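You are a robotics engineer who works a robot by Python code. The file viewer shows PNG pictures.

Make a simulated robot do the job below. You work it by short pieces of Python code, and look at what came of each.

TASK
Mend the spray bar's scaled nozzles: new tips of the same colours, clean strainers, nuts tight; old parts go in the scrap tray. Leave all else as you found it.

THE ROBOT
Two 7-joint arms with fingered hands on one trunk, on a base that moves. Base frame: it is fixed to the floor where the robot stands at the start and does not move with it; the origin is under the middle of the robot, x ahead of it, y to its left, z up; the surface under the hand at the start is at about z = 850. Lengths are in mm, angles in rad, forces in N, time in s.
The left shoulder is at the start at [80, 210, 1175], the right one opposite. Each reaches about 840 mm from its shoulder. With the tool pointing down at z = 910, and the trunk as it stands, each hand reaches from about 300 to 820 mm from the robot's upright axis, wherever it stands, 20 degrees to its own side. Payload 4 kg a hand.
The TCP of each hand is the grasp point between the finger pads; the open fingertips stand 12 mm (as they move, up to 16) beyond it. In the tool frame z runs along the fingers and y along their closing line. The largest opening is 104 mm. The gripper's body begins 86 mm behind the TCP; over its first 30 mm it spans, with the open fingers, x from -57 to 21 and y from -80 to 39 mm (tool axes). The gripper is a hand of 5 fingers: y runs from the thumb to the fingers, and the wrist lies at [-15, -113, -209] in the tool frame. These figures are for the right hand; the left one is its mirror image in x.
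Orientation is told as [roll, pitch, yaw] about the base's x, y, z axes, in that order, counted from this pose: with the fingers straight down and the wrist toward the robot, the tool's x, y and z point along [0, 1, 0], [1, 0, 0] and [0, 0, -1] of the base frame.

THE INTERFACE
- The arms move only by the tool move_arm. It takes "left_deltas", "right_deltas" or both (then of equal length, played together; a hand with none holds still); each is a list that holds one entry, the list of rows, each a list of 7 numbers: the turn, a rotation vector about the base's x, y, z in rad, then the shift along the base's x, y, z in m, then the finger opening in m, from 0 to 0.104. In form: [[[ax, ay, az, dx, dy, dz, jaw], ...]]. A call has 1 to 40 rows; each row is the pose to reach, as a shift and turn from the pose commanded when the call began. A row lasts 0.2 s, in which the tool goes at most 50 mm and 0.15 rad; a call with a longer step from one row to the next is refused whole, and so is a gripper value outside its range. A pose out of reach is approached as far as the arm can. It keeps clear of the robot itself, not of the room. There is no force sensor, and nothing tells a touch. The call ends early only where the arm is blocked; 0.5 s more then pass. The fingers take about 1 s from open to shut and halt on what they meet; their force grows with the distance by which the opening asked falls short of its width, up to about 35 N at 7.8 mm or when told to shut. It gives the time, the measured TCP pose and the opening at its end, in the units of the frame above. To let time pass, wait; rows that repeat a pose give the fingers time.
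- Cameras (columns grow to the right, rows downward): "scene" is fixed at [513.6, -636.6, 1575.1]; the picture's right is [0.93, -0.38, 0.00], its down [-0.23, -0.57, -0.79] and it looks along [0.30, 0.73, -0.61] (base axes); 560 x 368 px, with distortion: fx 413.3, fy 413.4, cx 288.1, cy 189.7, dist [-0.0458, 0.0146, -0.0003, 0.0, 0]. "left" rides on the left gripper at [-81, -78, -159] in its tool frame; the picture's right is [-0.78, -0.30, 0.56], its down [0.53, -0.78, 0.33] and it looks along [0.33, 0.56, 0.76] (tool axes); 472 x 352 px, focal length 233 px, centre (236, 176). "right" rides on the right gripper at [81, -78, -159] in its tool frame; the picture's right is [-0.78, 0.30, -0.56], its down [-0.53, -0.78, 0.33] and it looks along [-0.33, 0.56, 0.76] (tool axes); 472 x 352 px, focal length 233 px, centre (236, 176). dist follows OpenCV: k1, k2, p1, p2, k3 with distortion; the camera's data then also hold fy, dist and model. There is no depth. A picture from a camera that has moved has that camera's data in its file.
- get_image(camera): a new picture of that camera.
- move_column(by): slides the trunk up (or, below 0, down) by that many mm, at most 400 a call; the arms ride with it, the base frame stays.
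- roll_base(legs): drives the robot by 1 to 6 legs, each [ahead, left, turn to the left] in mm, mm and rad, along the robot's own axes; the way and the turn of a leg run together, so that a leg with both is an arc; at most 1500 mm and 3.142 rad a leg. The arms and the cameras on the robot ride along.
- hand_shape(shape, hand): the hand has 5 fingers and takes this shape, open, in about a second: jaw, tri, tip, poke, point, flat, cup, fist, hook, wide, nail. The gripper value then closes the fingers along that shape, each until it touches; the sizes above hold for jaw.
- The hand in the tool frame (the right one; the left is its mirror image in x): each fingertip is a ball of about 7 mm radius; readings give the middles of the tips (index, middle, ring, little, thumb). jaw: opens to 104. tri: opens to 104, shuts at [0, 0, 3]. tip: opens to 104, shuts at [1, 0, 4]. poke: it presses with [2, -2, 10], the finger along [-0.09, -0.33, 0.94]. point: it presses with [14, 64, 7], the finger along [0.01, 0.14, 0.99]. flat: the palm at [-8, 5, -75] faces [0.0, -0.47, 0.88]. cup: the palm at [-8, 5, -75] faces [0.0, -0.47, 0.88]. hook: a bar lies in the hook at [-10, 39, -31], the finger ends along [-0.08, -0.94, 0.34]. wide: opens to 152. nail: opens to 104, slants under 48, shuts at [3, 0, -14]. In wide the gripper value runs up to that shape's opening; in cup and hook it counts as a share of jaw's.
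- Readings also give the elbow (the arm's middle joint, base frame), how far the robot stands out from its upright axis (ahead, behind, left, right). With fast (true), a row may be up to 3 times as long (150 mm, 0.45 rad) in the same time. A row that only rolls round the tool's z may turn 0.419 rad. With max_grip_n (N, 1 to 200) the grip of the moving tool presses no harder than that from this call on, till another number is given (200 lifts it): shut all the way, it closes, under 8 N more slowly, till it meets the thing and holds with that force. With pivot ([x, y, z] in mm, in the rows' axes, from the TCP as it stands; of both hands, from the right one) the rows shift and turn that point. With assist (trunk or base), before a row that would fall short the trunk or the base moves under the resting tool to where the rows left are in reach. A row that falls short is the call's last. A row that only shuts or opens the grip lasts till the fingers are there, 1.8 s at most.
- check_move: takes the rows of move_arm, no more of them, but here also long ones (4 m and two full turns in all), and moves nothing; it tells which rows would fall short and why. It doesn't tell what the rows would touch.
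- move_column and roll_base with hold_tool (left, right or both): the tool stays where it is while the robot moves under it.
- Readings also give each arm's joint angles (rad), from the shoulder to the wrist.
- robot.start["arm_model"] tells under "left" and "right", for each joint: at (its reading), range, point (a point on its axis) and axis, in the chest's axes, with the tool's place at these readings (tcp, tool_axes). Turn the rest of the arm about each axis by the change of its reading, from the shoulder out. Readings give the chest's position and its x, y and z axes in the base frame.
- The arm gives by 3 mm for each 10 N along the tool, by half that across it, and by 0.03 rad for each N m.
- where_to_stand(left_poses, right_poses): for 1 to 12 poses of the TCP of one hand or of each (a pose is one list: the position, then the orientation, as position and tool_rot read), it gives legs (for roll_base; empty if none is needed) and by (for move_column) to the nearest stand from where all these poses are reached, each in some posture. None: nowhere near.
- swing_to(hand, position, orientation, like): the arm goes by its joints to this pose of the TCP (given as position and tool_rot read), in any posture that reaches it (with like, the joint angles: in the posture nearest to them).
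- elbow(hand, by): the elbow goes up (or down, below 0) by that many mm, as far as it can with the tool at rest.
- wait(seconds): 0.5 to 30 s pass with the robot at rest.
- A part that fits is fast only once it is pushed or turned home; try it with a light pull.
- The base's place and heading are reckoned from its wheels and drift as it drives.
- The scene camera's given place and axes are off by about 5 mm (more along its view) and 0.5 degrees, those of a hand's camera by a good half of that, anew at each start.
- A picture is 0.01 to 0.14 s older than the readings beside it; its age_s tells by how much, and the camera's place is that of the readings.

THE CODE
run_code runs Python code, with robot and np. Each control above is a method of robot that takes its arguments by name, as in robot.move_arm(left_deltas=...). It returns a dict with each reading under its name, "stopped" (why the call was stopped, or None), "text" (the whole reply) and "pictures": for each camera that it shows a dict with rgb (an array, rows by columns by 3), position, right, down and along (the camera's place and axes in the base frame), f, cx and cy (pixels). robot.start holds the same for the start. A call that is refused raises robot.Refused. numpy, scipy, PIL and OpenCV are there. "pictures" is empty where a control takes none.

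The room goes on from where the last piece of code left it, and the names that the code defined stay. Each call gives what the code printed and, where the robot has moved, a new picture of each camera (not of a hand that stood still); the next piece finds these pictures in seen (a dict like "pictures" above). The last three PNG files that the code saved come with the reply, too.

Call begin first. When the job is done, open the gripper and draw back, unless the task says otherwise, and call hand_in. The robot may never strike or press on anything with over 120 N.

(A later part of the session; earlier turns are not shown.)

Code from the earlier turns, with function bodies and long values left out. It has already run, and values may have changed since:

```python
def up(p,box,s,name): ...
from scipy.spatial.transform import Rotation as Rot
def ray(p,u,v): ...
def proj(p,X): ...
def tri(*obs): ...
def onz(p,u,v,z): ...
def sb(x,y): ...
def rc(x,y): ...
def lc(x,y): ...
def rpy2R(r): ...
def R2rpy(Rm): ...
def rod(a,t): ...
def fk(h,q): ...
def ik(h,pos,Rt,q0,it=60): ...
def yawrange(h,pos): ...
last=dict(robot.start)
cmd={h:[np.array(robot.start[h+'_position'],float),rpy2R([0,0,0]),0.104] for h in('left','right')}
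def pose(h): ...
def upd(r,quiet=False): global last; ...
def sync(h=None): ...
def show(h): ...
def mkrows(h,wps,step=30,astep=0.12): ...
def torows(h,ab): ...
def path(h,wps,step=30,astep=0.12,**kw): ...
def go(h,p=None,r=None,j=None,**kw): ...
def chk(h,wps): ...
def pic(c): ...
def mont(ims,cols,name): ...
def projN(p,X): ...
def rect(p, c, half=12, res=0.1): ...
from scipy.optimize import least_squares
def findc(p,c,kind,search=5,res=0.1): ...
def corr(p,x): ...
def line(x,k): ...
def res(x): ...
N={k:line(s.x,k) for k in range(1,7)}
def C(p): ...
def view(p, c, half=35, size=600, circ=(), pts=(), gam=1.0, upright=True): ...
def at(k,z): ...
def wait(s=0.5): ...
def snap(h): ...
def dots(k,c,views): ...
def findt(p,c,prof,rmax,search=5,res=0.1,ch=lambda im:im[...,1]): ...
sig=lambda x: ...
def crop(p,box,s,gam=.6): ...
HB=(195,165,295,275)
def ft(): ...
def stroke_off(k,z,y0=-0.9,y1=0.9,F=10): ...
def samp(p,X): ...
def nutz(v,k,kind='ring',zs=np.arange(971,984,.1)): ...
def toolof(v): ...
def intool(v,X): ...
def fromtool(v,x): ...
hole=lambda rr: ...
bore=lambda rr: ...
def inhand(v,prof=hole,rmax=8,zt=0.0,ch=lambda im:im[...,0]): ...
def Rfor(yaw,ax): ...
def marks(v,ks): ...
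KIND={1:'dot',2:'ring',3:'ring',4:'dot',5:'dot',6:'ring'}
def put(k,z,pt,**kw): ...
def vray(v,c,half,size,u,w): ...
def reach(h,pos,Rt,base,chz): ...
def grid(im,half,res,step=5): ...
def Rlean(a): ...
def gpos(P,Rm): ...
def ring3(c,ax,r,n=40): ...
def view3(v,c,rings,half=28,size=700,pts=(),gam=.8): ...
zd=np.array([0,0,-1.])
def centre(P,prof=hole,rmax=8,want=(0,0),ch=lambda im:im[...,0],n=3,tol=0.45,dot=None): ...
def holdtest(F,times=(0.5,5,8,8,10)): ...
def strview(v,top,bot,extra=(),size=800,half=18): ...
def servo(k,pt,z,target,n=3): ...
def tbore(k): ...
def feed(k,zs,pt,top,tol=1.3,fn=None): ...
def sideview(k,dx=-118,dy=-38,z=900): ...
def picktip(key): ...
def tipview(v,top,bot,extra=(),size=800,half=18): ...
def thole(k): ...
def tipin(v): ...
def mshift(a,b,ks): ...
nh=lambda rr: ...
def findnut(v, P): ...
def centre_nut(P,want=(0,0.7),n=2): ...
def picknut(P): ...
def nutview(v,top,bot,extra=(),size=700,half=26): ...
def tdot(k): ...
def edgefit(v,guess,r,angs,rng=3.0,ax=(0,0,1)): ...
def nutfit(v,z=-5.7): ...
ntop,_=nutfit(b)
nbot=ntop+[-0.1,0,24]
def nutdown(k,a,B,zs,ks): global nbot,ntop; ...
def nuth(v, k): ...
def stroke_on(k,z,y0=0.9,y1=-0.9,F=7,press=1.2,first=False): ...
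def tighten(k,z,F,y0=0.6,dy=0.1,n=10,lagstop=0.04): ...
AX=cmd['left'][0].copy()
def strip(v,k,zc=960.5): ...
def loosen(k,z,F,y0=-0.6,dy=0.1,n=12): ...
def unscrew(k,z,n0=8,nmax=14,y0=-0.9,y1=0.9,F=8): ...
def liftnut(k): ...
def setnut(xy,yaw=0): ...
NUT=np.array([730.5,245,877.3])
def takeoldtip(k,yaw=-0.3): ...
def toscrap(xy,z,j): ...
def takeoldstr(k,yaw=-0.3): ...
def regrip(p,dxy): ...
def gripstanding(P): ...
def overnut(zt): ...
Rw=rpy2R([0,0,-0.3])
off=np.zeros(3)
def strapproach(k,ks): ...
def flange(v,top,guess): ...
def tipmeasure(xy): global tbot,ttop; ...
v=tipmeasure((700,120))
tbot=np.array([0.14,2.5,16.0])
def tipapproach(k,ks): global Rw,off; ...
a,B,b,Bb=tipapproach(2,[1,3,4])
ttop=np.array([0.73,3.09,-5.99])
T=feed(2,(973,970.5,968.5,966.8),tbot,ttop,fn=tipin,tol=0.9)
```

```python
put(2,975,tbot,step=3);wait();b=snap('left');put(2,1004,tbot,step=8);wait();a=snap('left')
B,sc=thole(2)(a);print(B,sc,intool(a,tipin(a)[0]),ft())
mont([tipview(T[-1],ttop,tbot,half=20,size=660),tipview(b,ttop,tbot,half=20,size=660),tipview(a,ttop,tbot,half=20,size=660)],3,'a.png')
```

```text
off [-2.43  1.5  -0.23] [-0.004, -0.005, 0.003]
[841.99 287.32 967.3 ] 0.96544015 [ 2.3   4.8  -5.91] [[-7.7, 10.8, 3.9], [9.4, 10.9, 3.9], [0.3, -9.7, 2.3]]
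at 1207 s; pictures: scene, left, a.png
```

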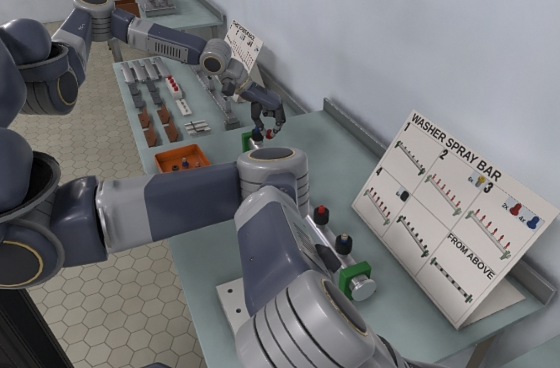

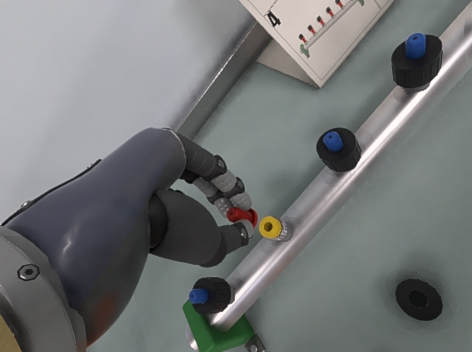

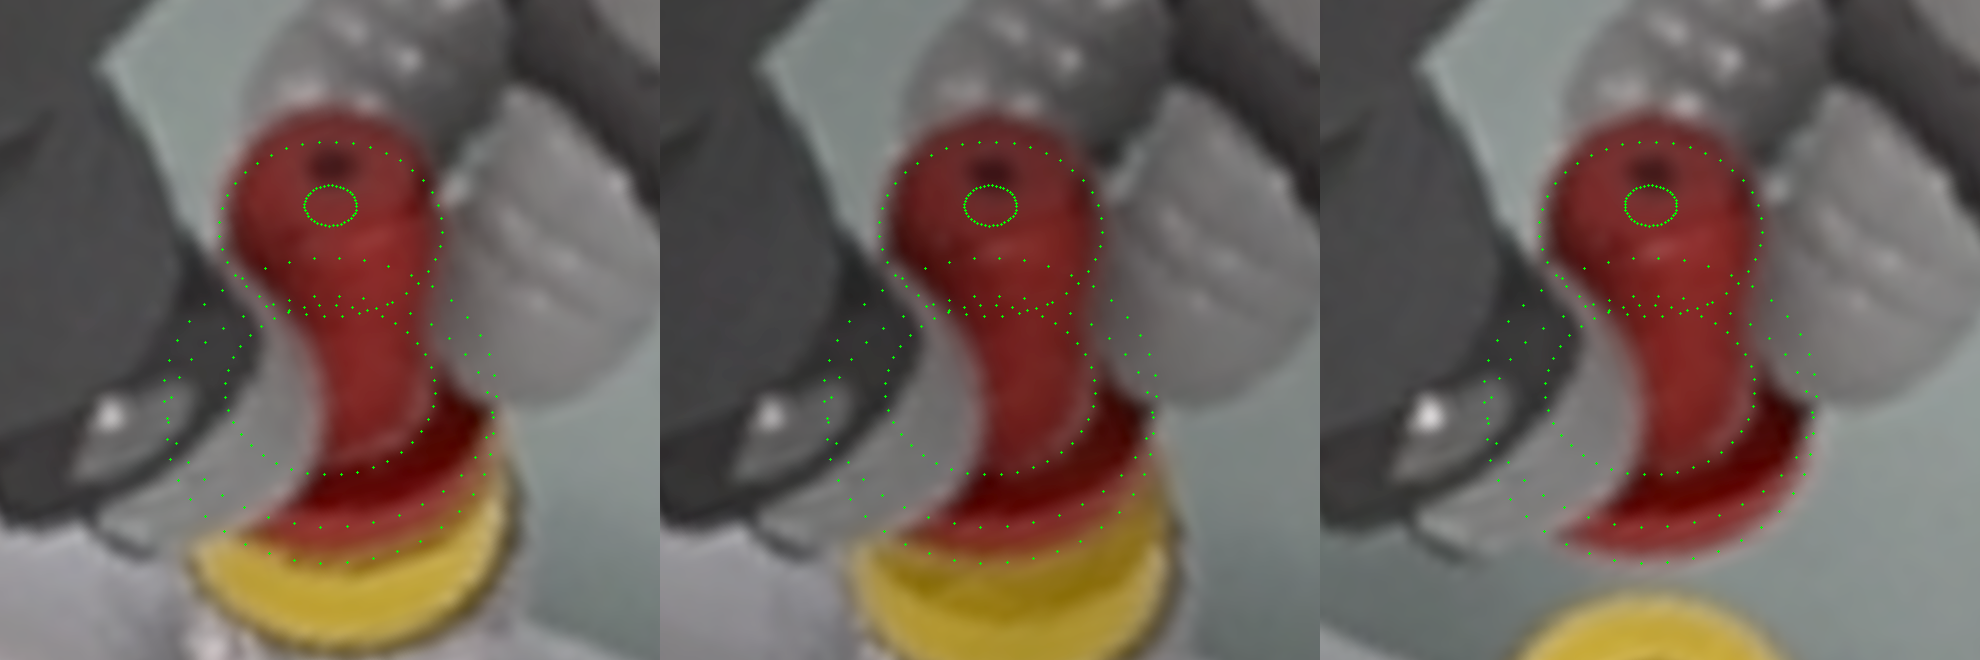

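```python
ttop=np.array([1.16,3.49,-8.6]);tbot=np.array([-0.07,2.29,13.4]);Rw=Rfor(-0.3,tbot-ttop)
print(intool(a,tipin(a)[0]))
def markuv(v,ks):
    o={}
    for k in ks:
        z=990 if KIND[k]=='dot' else 989.1
        uv,sc,X=findc(C(v),at(k,z),KIND[k],search=5)
        if sc>.62:o[k]=(uv,X)
    return o
def camfix(v,ref):
    # shift and turn of the picture's pose that best fits the reference marks; returns the map of reference points into this picture's frame
    m=markuv(v,list(ref));p=C(v);c0=p['position']
    def tf(x,X): return Rot.from_rotvec(x[3:]).apply(np.array(X)-c0)+c0+x[:3]
    f=lambda x:np.r_[np.ravel([(proj(p,tf(x,ref[k]))-m[k][0])/.15 for k in m]),x[:3]/.9,x[3:]/.003]
    s=least_squares(f,np.zeros(6));return lambda X:tf(s.x,X)
def refset(k,ks,pt,z,target,n=3):
    R_={q:[] for q in ks};Bs=[]
    for i in range(n):
        put(k,z+3*(i%2),pt,step=8);wait();a=snap('left');m=markuv(a,ks)
        for q in m:R_[q].append(m[q][1])
        B,sc=target(a);Bs.append(B);e=B-fromtool(a,pt);off[:2]+=.6*e[:2]
    return {q:np.mean(R_[q],0) for q in ks if len(R_[q])==n},np.mean(Bs,0)
def align(k,ref,B,pt,z,n=6,tol=.35):
    for i in range(n):
        put(k,z+2.5,pt,step=6);put(k,z,pt);wait();b=snap('left');Bb=camfix(b,ref)(B);e=Bb-fromtool(b,pt);print(' err',e)
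        if np.hypot(*e[:2])<tol:break
        off[:2]+=.75*e[:2]
    return b,Bb
ref,B=refset(2,[1,3,4],tbot,1004,thole(2));print(ref,B)
b,Bb=align(2,ref,B,tbot,974)
mont([tipview(b,ttop,tbot,[(Bb,zd,10.5),(Bb-[0,0,8],zd,10.5)],half=22,size=900)],1,'a.png')
```

```text
[ 0.88  3.26 -8.61]
{1: array([838.59, 388.12, 990.  ]), 3: array([845.95, 187.58, 990.  ]), 4: array([850.11,  87.01, 990.  ])} [841.72 288.08 967.3 ]
 err [ 0.82 -0.32 -6.34]
 err [ 0.45  0.84 -6.27]
 err [-0.78  0.47 -6.9 ]
 err [ 0.05 -0.12 -6.87]
at 1217 s; pictures: scene, left, a.png
```

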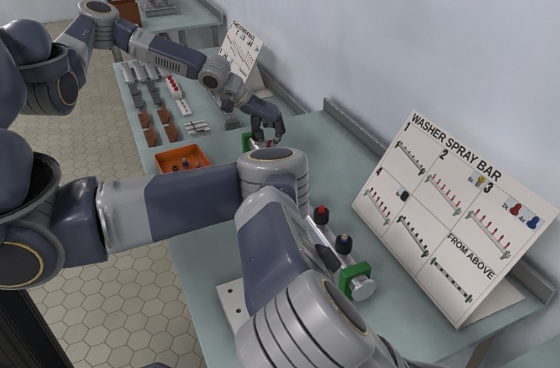

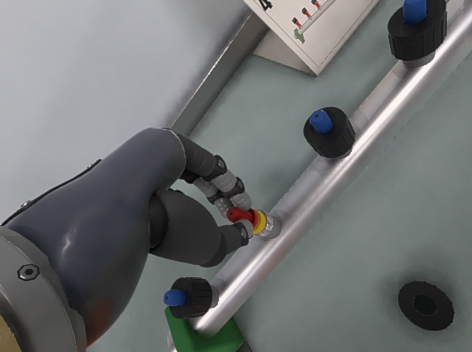

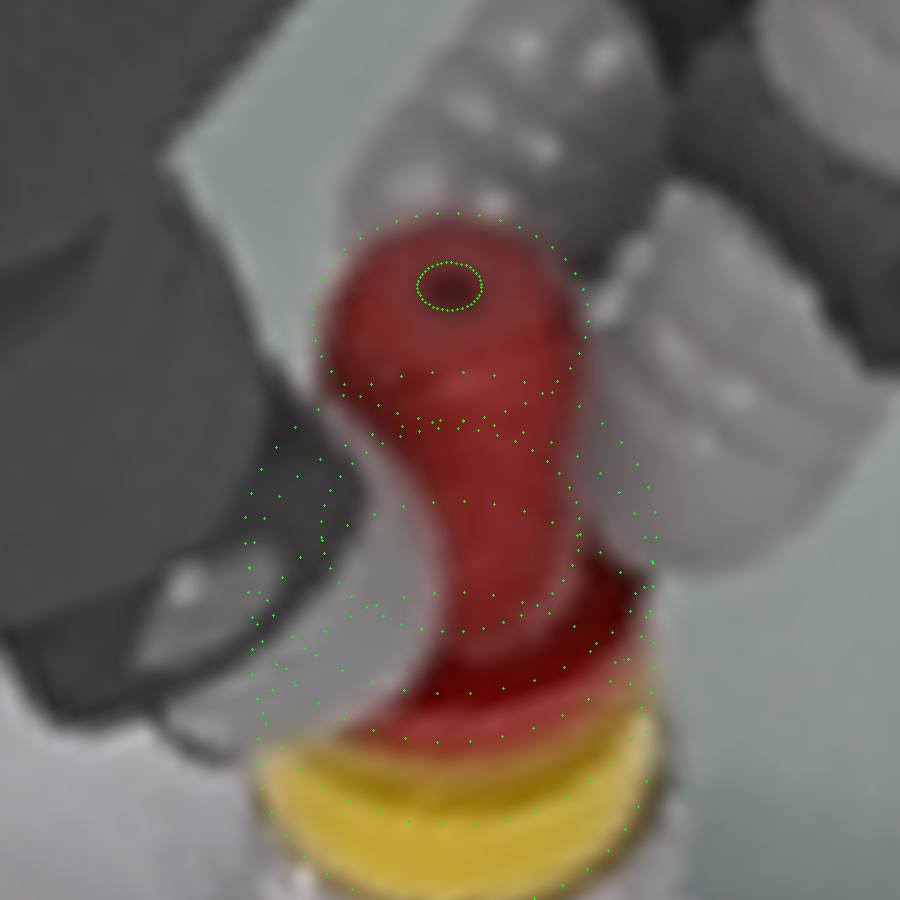

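```python
ttop=np.array([0.88,3.26,-8.6]);tbot=np.array([-0.1,1.75,13.4])
def feed2(k,ref,B,zs,pt,top,fn,tol=0.9):
    T=[]
    for zz in zs:
        put(k,zz,pt,step=1.5);wait();v=snap('left');T.append(v);d=intool(v,fn(v)[0])-top;e=camfix(v,ref)(B)-fromtool(v,pt)
        print(zz,'shift',d[:2],'err',e)
        if np.hypot(*d[:2])>tol:break
    return T
b,Bb=align(2,ref,B,tbot,974,n=4,tol=.4)
T=feed2(2,ref,B,(972.5,971,969.3,967.7),tbot,ttop,tipin)
mont([tipview(v,ttop,tbot,half=24,size=480) for v in T],4,'a.png')
```

```text
err [-0.28  0.44 -6.91]
 err [-0.47 -0.73 -6.81]
 err [ 0.56 -0.67 -6.67]
 err [ 0.57  0.1  -7.15]
972.5 shift [0.03 0.09] err [ 0.79  0.41 -5.11]
971 shift [-0. -0.] err [ 0.39  0.89 -4.02]
969.3 shift [0.03 0.09] err [ 0.32  0.79 -1.95]
967.7 shift [0.12 0.07] err [-0.8   0.67 -0.46]
at 1228 s; pictures: scene, left, a.png
```

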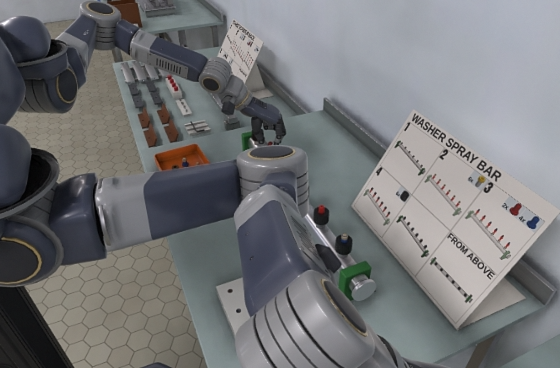

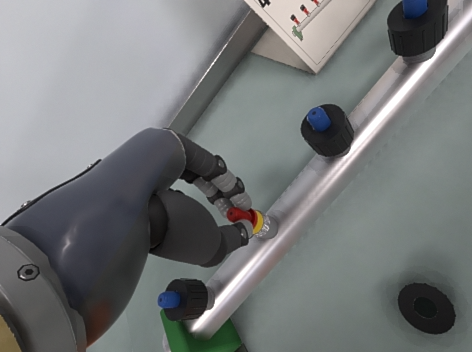

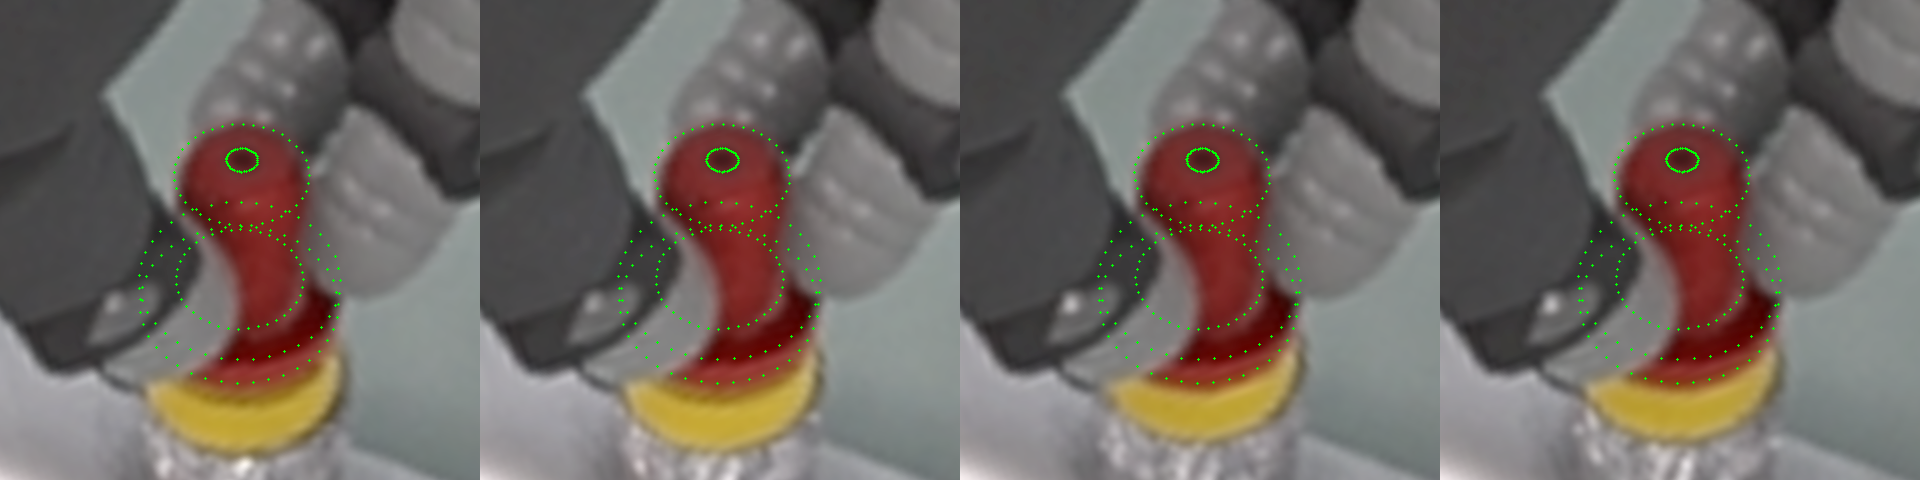

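```python
put(2,966.9,tbot);go('left',j=16);go('left',j=30);wait();a=snap('left')
go('left',cmd['left'][0]+[0,0,45],step=10);KIND[2]='dot'
go('left',[NUT[0],NUT[1],1025],[0,0,0],j=52);go('left',[NUT[0],NUT[1],895],step=25);wait();s3=snap('left')
def nutworld(v,z):
    t,Rt=toolof(v);nt,sc=edgefit(v,[0,1,t[2]-z],17.3,np.linspace(1.55,4.6,50),rng=5);return fromtool(v,nt),nt,sc
print(nutworld(s3,877.3))
mont([crop(a,HB,5.5),view(s3,at(2,970),35,605,[(at(2,967.3),10.5),(at(2,959.3),11)],[N[2]],.7),crop(s3,HB,5.5)],3,'a.png')
```

```text
off [-1.9  1.   1.9] [0.001, -0.005, 0.003]
  off [ 0.5  2.1 -1.7] [0.001, -0.001, 0.002]
(array([728.58, 244.78, 877.3 ]), array([-1.9 , -0.7 , 16.55]), 3.53)
at 1236 s; pictures: scene, left, a.png
```

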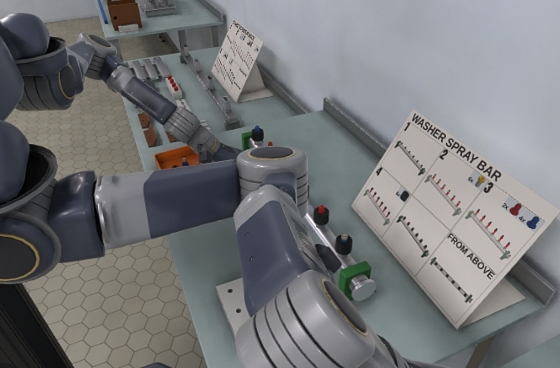

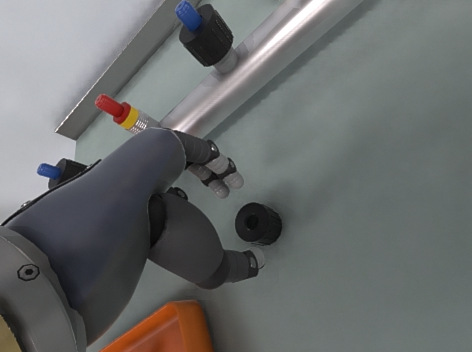

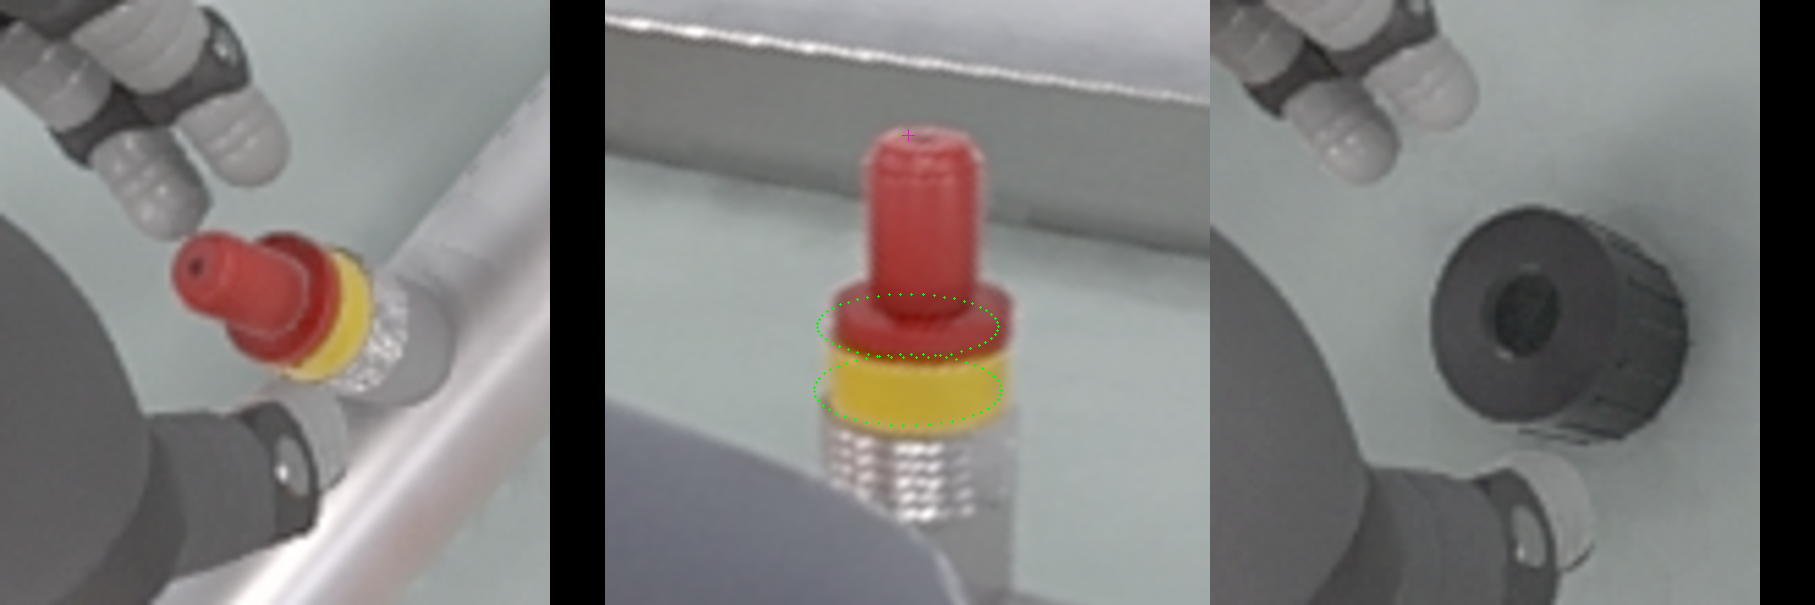

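```python
def picknut(P):
    p=cmd['left'][0].copy();p[2]=869.0;go('left',p,step=8,j=48);wait();zs=[]
    for i in range(3):
        v=snap('left');X,nt,sc=nutworld(v,P[2]);zs+= [P[2]-toolof(v)[0][2],P[2]-pose('left')[0][2]];e=toolof(v)[1]@(nt-[0,0.7,0]);e[2]=0;print(' nut',nt,sc)
        if np.hypot(*e[:2])<.7:break
        go('left',cmd['left'][0]+.8*e);wait()
    zt=-np.mean(zs);p=cmd['left'][0].copy()
    for j in(43,39.5,36,32.5): go('left',j=j)
    go('left',j=0,max_grip_n=4);wait();go('left',p+[0,0,20],step=4);wait(2);c=snap('left');nt,sc=nutfit(c,zt);print(nt,sc,ft())
    return c,nt
def nutapproach(k,ks):
    global ntop,nbot,Rw,off
    Rw=rpy2R([0,0,-0.2]);off=np.zeros(3);nbot=ntop+[0,0,26]
    p=cmd['left'][0];go('left',[p[0],p[1],1050],step=30);put(k,1032,nbot,step=28)
    ref,B=refset(k,ks,nbot,1031,tdot(k),n=2);v=snap('left');ntop,_=nutfit(v,ntop[2]);nbot=ntop+[0,0,26];print(ref,B,ntop)
    b,Bb=align(k,ref,B,nbot,988,n=3,tol=.6)
    return ref,B,b,Bb
c,ntop=picknut(NUT)
ref,B,b,Bb=nutapproach(2,[1,3,4]);print(nutfit(b,ntop[2]))
mont([nutview(c,ntop,nbot),nutview(b,ntop,nbot,[(Bb-[0,0,22.7],zd,10.3),(Bb-[0,0,30.7],zd,10.5)],half=36)],2,'a.png')
```

```text
nut [ 0.5 -0.7 -7.3] 3.34
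 nut [-0.5  -0.1  -8.11] 3.38
 nut [ 0.2   0.5  -8.31] 3.39
[ 0.9   2.   -7.87] 2.96 [[-8.4, 20.3, 3.7], [8.9, 22.2, 4.2], [0.6, -22.5, 3.1]]
  off [ 1.85 -1.33 -1.13] [0.001, -0.003, 0.001]
{1: array([839.79, 388.85, 990.  ]), 3: array([846.78, 187.58, 990.  ]), 4: array([850.88,  86.59, 990.  ])} [843.19 287.42 990.  ] [ 0.7   2.1  -7.87]
 err [ 1.26 -0.79  1.38]
  off [-0.51  2.31  1.17] [0.001, -0.004, 0.003]
 err [ 0.15 -0.36  1.21]
(array([ 0.4 ,  2.1 , -7.87]), 3.59)
at 1259 s; pictures: scene, left, a.png
```

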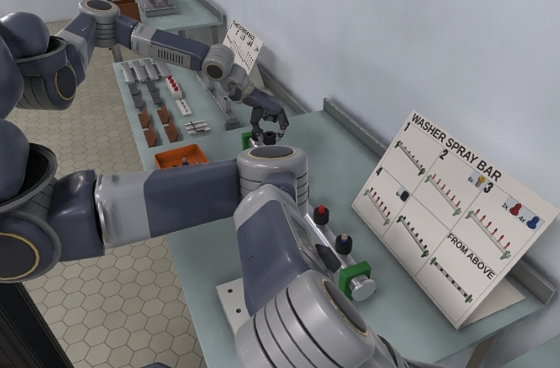

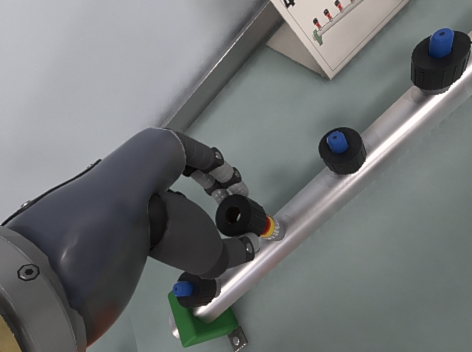

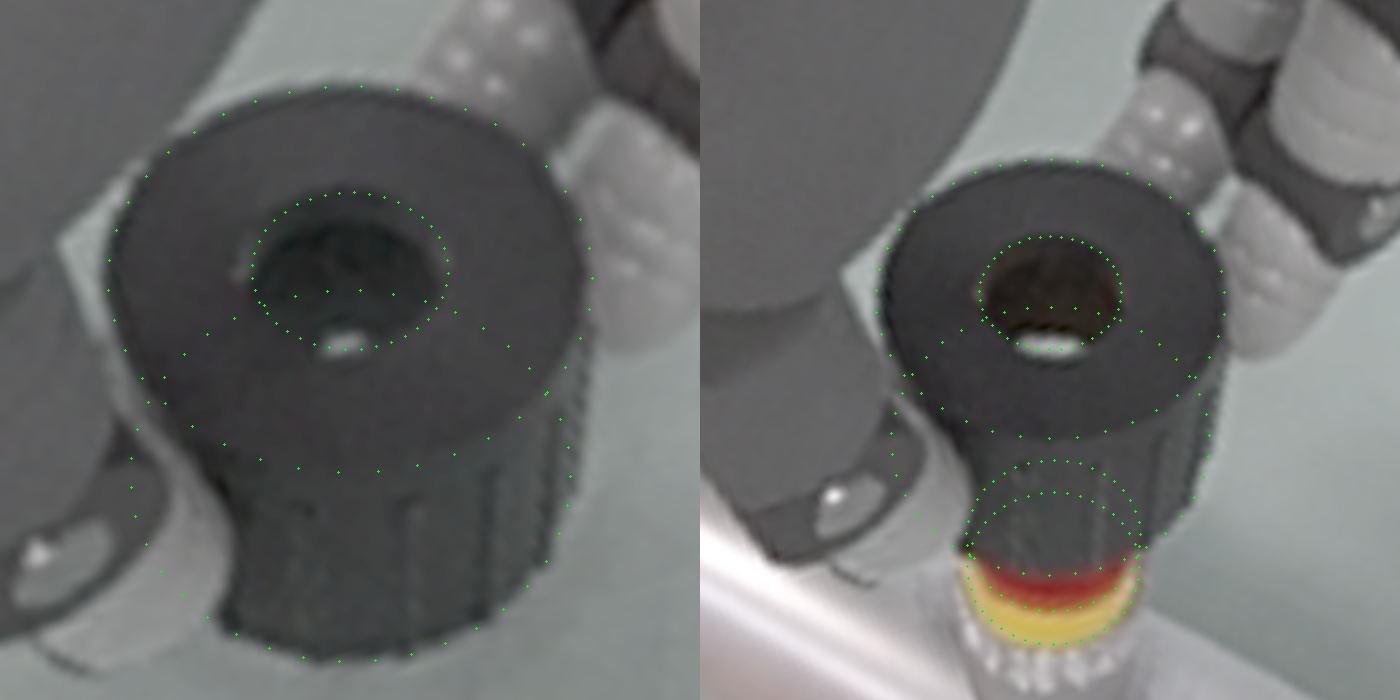

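```python
ntop=np.array([0.4,2.1,ntop[2]]);nbot=ntop+[0,0,26]
def nutfeed(k,ref,B,zs):
    T=[]
    for zz in zs:
        put(k,zz,nbot,step=3);wait();v=snap('left');T.append(v);nt,sc=nutfit(v,ntop[2]);e=camfix(v,ref)(B)-fromtool(v,nt+[0,0,13])
        print(zz,'shift',(nt-ntop)[:2],'err',e[:2],round(fromtool(v,nbot)[2],1))
        if zz>=966:off[:2]+=.6*e[:2]
        if np.hypot(*(nt-ntop)[:2])>1.3:break
    return T
T=nutfeed(2,ref,B,(980,973,968,964,961,958.5))
mont([crop(v,HB,5.5) for v in T],3,'a.png')
```

```text
980 shift [ 0.9 -0.3] err [-0.32 -0.92] 978.4
973 shift [ 0.6 -0.3] err [ 1.23 -0.43] 973.7
968 shift [ 0.7 -0.2] err [-0.2  -0.52] 968.2
964 shift [ 0.7 -0.2] err [ 0.1  -0.21] 965.8
961 shift [ 0.7 -0.2] err [0.4  0.29] 961.8
958.5 shift [ 0.7 -0.2] err [ 0.16 -0.57] 958.6
at 1266 s; pictures: scene, left, a.png
```

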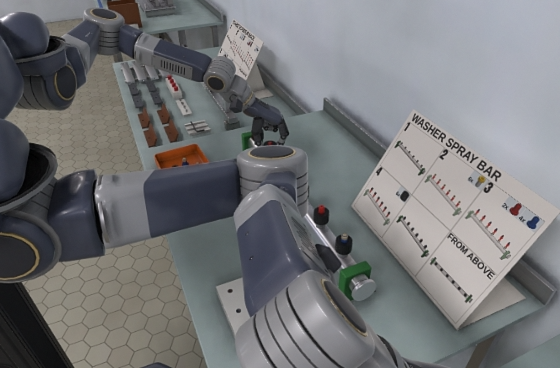

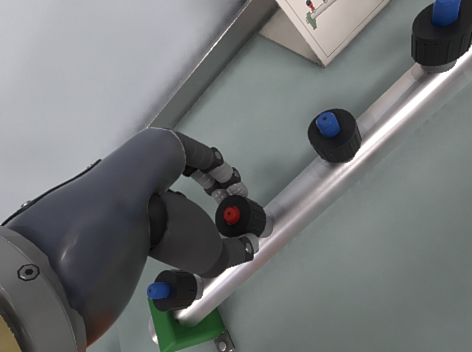

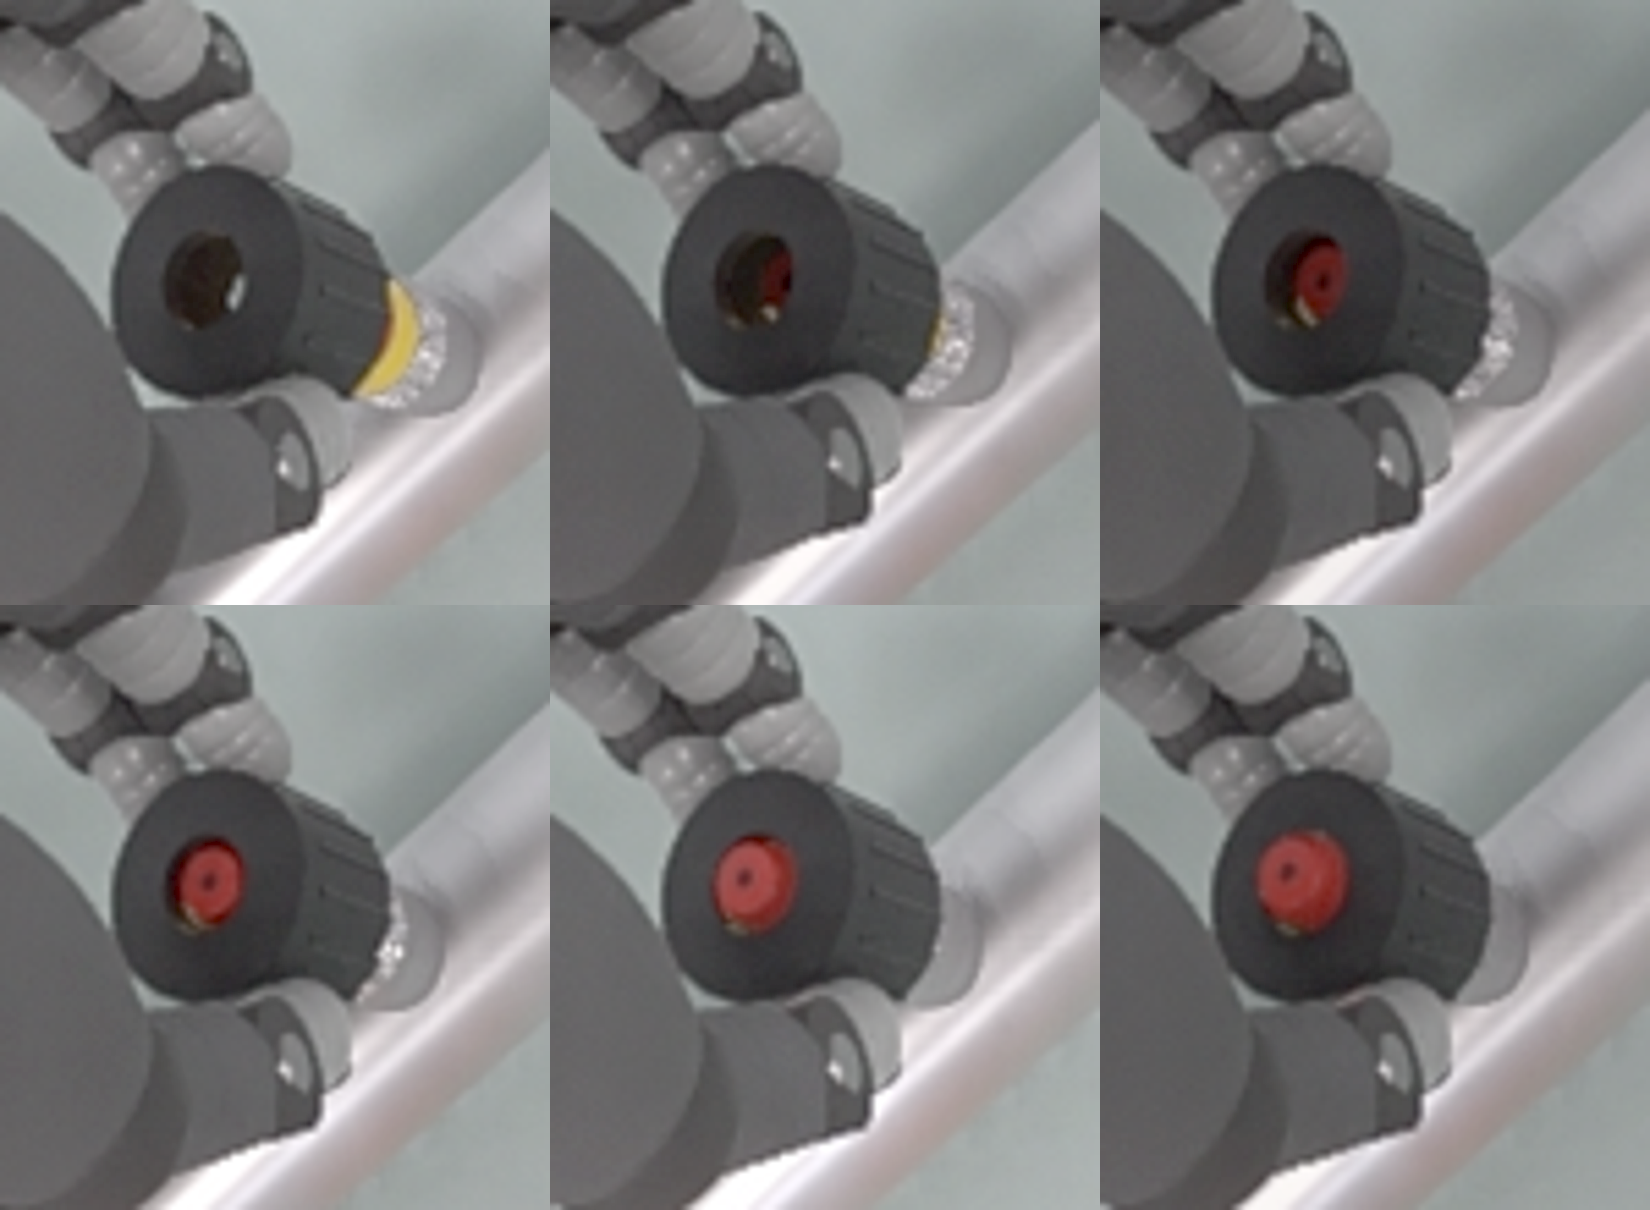

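```python
def startnut(k):
    global AX
    go('left',j=38);go('left',j=52);wait(1);v=snap('left');h=nuth(v,k);print('settled',h)
    if h[0]>981.5: return v,False
    go('left',at(k,972.5),[0,0,YW[0]]);wait()
    v=centre(N[k],dot='dot',want=(0,0.8),n=3,tol=.6);AX=cmd['left'][0].copy();print(AX-N[k]);return v,True
YW=(0.9,-0.9)
put(2,957,nbot)
v,ok=startnut(2);T=[v];z=972
if ok:
    for i in range(4):
        v,w=stroke_on(2,z,first=(i==0));T.append(w);z-=.57
mont([crop(v,HB,5) for v in T],3,'a.png')
```

```text
settled (np.float64(980.6), 'lat', -0.2, 0.99, 4.34)
 centre [843.59 289.62 990.  ] 0.99 [-0.5  -1.37] tool z 972.9
 centre [843.29 287.62 990.  ] 0.99 [ 0.71 -1.97] tool z 972.4
 centre [843.09 288.52 990.  ] 0.99 [-0.67  1.27] tool z 973.0
[ -0.37  -1.66 -17.5 ]
  off [-1.7   2.31  0.08] [-0.004, -0.011, 0.005]
stroke [-2.   2.6 -0.1] 0.005 29.8
  off [-1.9   2.61 -0.92] [-0.003, -0.002, 0.002]
  off [-1.4   2.01 -1.02] [-0.001, -0.002, 0.006]
   height (np.float64(979.5), 'lat', 0.3, 0.99, 4.98)
stroke [0.1 0.6 0.9] 0.006 30.0
   height (np.float64(978.9), 'lat', 0.3, 0.99, 4.6)
stroke [-0.3  0.1  0.9] 0.005 28.7
   height (np.float64(978.1), 'lat', 0.2, 0.98, 4.87)
stroke [-0.7  0.8  0.4] 0.006 28.9
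   height (np.float64(977.4), 'lat', 0.3, 0.98, 4.77)
at 1333 s; pictures: scene, left, a.png
```

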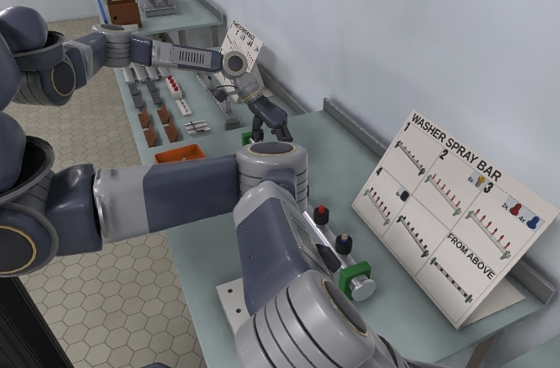

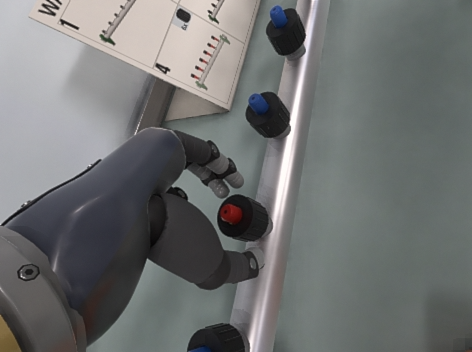

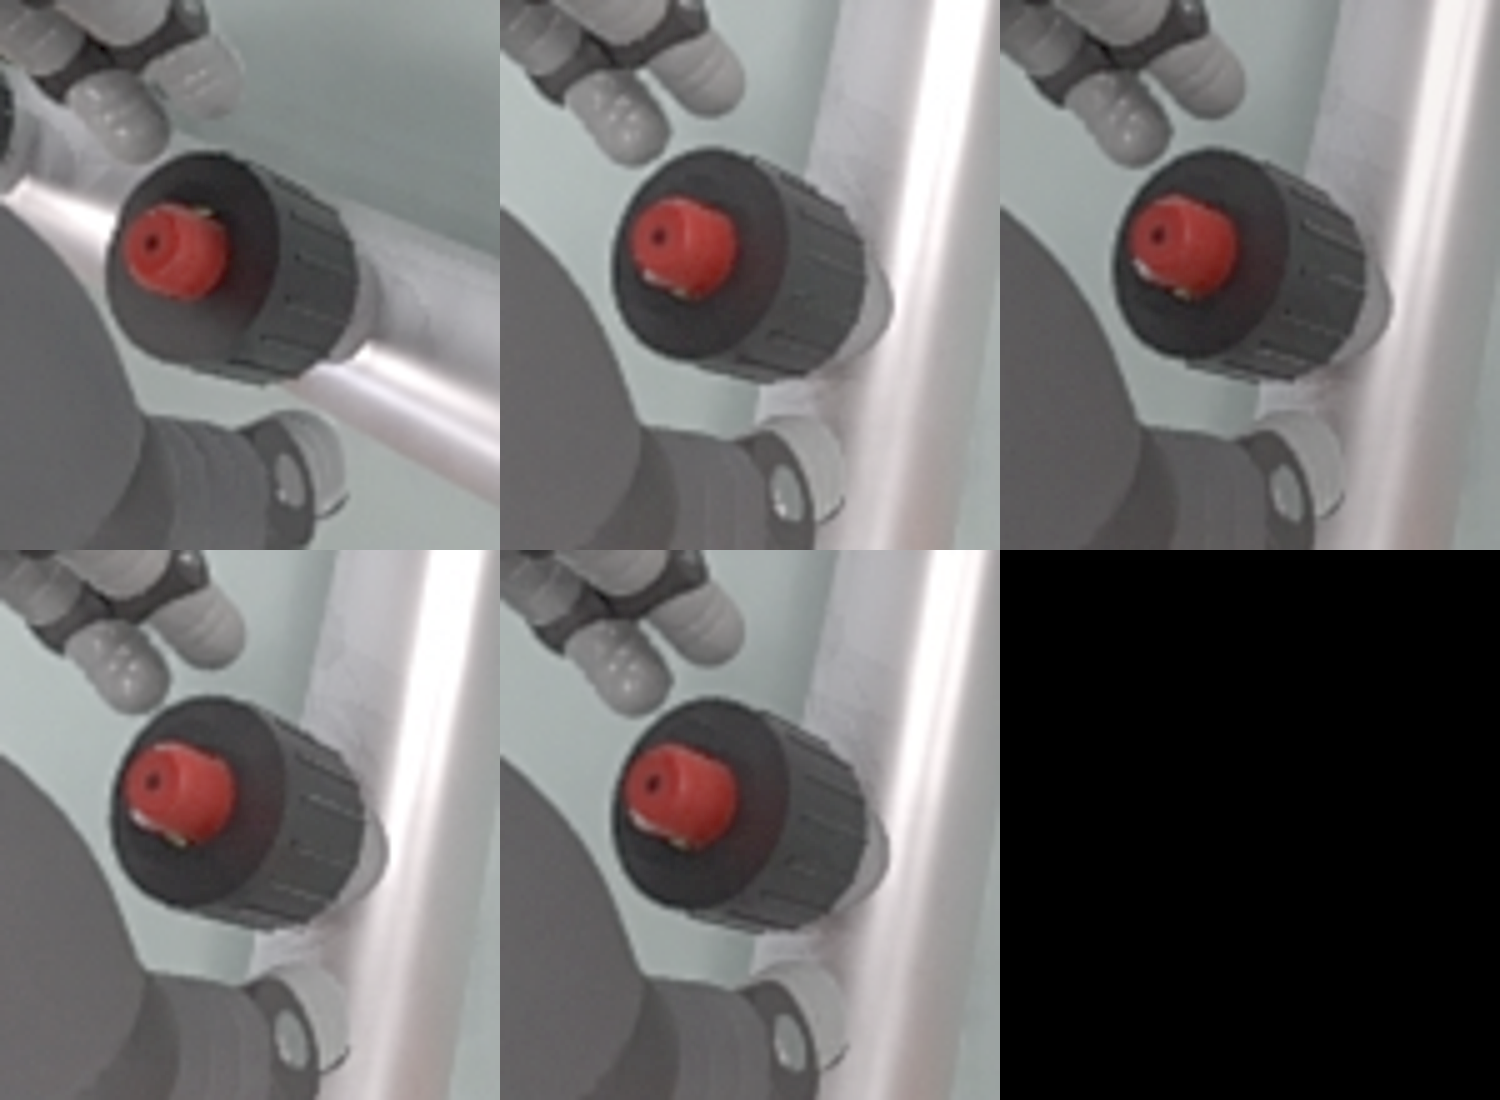

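```python
for i in range(6):
    v,w=stroke_on(2,z,F=8);z-=.57
T=tighten(2,z,14,y0=0.9,dy=.15,n=12)
mont([strip(v,2) for v in T],1,'a.png')
```

```text
stroke [-1.3  0.7  0.8] -0.002 27.1
   height (np.float64(976.9), 'lat', 0.3, 0.99, 4.49)
stroke [0.1 1.6 0.1] 0.003 28.7
   height (np.float64(976.3), 'lat', 0.3, 0.99, 4.59)
stroke [ 0.4 -0.9 -0.2] 0.002 29.0
   height (np.float64(975.5), 'lat', 0.5, 0.98, 4.48)
stroke [-0.4 -0.2  0.1] 0.001 28.0
   height (np.float64(975.1), 'lat', 0.2, 0.98, 4.39)
stroke [-0.   1.5  0.1] 0.002 28.0
   height (np.float64(974.5), 'lat', 0.2, 0.96, 4.0)
stroke [-0.   0.6  0.9] 0.007 28.8
   height (np.float64(973.9), 'lat', 0.2, 0.96, 4.19)
1 lag 0.01 [-1.4  1.4 -0.1] [[-8.8, 19.8, 3.8], [8.7, 19.4, 3.8], [-0.1, -22.2, 2.8]]
2 lag 0.007 [-0.6  0.6 -1. ] [[-8.8, 19.8, 3.8], [8.7, 19.4, 3.8], [0.0, -23.0, 4.0]]
3 lag 0.003 [-0.2  0.3 -1. ] [[-8.8, 19.8, 3.8], [8.7, 19.4, 3.8], [0.0, -23.0, 4.0]]
4 lag 0.004 [ 0.4  1.7 -0.4] [[-8.8, 19.8, 3.8], [9.1, 18.2, 4.5], [-0.9, -23.3, 2.4]]
5 lag 0.012 [ 0.1  1.8 -0.2] [[-8.8, 19.8, 3.8], [8.7, 18.5, 4.9], [-1.6, -21.7, 3.0]]
6 lag 0.007 [ 0.4  1.9 -0.1] [[-8.8, 19.8, 3.8], [8.7, 18.5, 4.9], [0.1, -22.6, 3.1]]
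7 lag 0.012 [-0.3  1.8  0.3] [[-8.8, 19.8, 3.8], [8.5, 18.1, 4.2], [0.1, -22.6, 3.1]]
  off [-0.    3.31 -0.26] [-0.001, -0.007, 0.009]
8 lag 0.009 [-0.   3.3 -0.2] [[-7.9, 19.3, 5.1], [8.5, 18.1, 4.2], [0.1, -22.6, 3.1]]
9 lag 0.013 [0.6 2.2 0.5] [[-9.3, 20.7, 5.2], [8.5, 18.1, 4.2], [0.1, -22.6, 3.1]]
  off [1.1  2.41 0.5 ] [-0.001, -0.009, 0.025]
10 lag 0.015 [1.7 2.8 0.3] [[-8.4, 21.4, 5.4], [9.1, 17.2, 4.9], [-1.1, -21.7, 3.1]]
  off [1.9  4.61 0.53] [-0.005, -0.006, 0.017]
11 lag 0.017 [1.8 4.5 0.6] [[-8.7, 20.2, 5.3], [8.5, 18.4, 3.4], [-1.1, -21.7, 3.1]]
  off [2.4  4.21 0.66] [-0.007, -0.008, 0.02]
12 lag 0.02 [3.5 3.9 0.3] [[-9.6, 22.0, 5.8], [8.5, 18.4, 3.4], [-1.1, -21.7, 3.1]]
height (np.float64(973.6), 'lat', 0.3, 0.95, 3.92)
at 1447 s; pictures: scene, left, a.png
```

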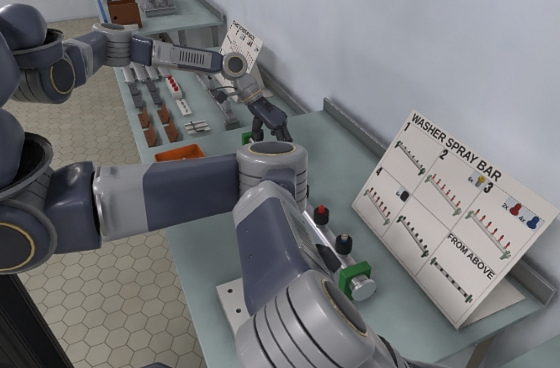

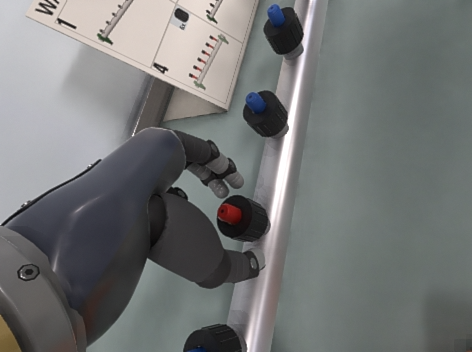

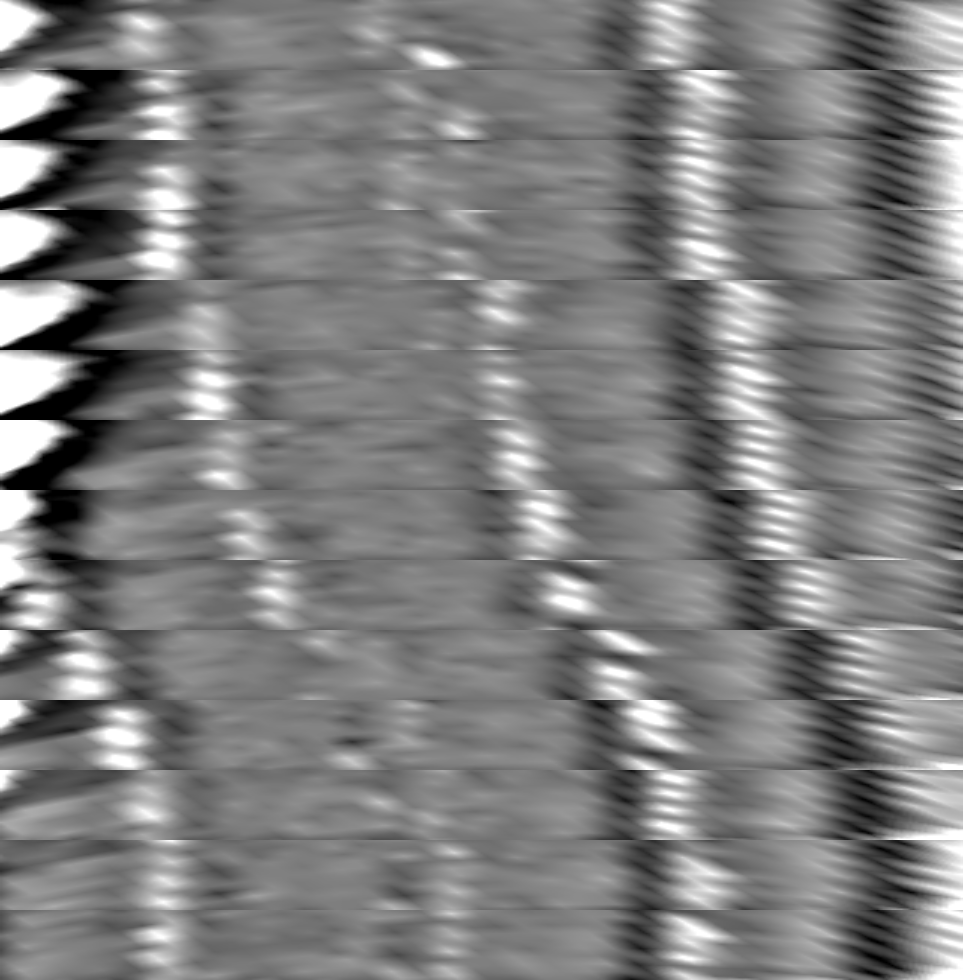

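```python
z-=.5
T=tighten(2,z,24,y0=0.3,dy=.1,n=8)
mont([strip(v,2) for v in T],1,'a.png')
```

```text
1 lag 0.01 [-0.9  2.   0.1] [[-8.2, 19.7, 4.1], [8.7, 19.1, 3.4], [-2.0, -20.9, 3.7]]
  off [-0.7   2.31 -1.24] [0.001, -0.004, 0.017]
2 lag 0.017 [-0.7  2.2 -1.2] [[-8.2, 19.7, 4.1], [9.4, 18.2, 3.8], [-3.0, -21.0, 3.3]]
  off [-0.9   4.21 -0.01] [0.0, -0.005, 0.015]
3 lag 0.017 [-1.   4.7 -0. ] [[-7.4, 21.2, 4.0], [8.9, 17.2, 2.9], [-1.7, -21.2, 2.7]]
  off [-0.6   5.11  0.32] [-0.0, -0.001, 0.027]
4 lag 0.027 [-0.6  5.1  0.3] [[-7.4, 21.2, 4.0], [8.9, 17.2, 2.9], [-0.8, -20.8, 3.2]]
height (np.float64(973.7), 'lat', 0.1, 0.96, 3.82)
at 1460 s; pictures: scene, left, a.png
```

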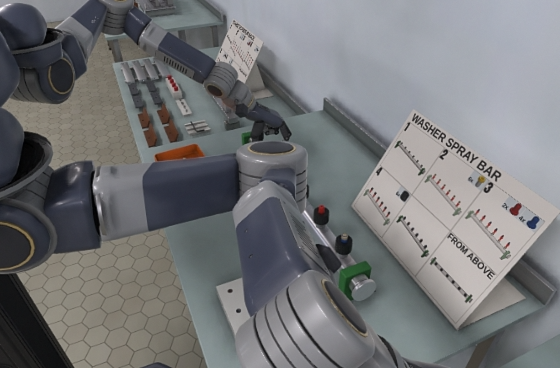

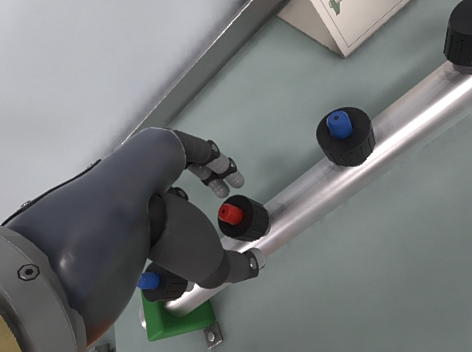

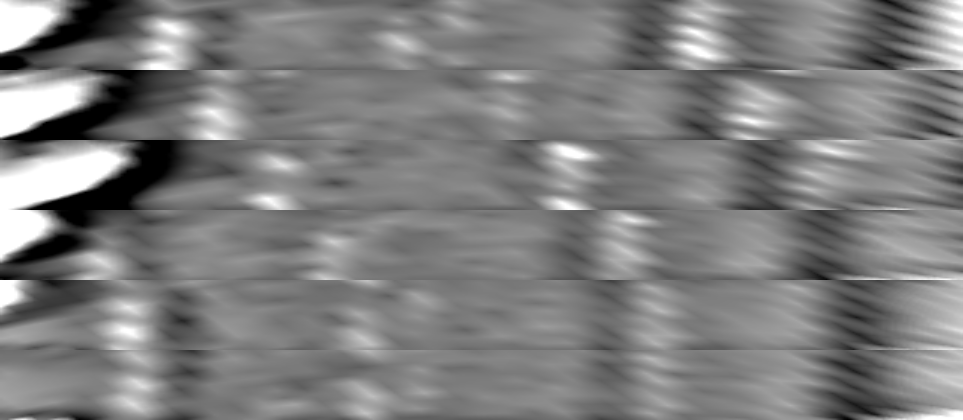

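```python
go('left',cmd['left'][0]+[0,0,65],step=15)
sync('right');print(chk('right',[([560,-540,1140],[0,0,-0.8]),([450,-540,1140],[0,0,-1.2])])[:300])
path('right',[([560,-540,1140],[0,0,-0.8]),([450,-540,1140],[0,0,-1.2])]);show('right');print(last['right_elbow'])
go('left',[830,0,1035],[0,0,-0.6]);wait();a=snap('left')
go('left',at(6,1025),[0,0,-1.0]);wait();b=snap('left')
go('left',at(6,1025),[0,0,0.4]);wait();c=snap('left');show('left')
mont([view(v,at(6,955)+[0,-30,0],70,660,[],[],.7) for v in(a,b,c)],3,'a.png')
```

```text
every row is in reach
right fingertips at the last pose, as now bent (base frame): [[475.0, -593.0, 1137.0], [460.0, -600.0, 1137.0], [444.0, -606.0, 1141.0], [429.0, -610.0, 1160.0], [428.0, -486.0, 1139.0]]
right [ 449.9 -541.7 1139.8] rot [-0.002, -0.005, -1.201] open 103.6 q [0.39, 1.47, 1.26, 2.22, -1.03, -1.72, -1.25] t 1463.9
[648.1, -316.4, 1259.3]
  off [-1.57  2.23 -0.2 ] [-0.003, -0.004, 0.003]
left [ 858.8 -112.7 1023.8] rot [0.0, -0.001, 0.401] open 51.7 q [-0.3, 1.63, -1.96, 0.94, 1.19, -1.36, 1.76] t 1472.9
at 1473 s; pictures: scene, right, left, a.png
```

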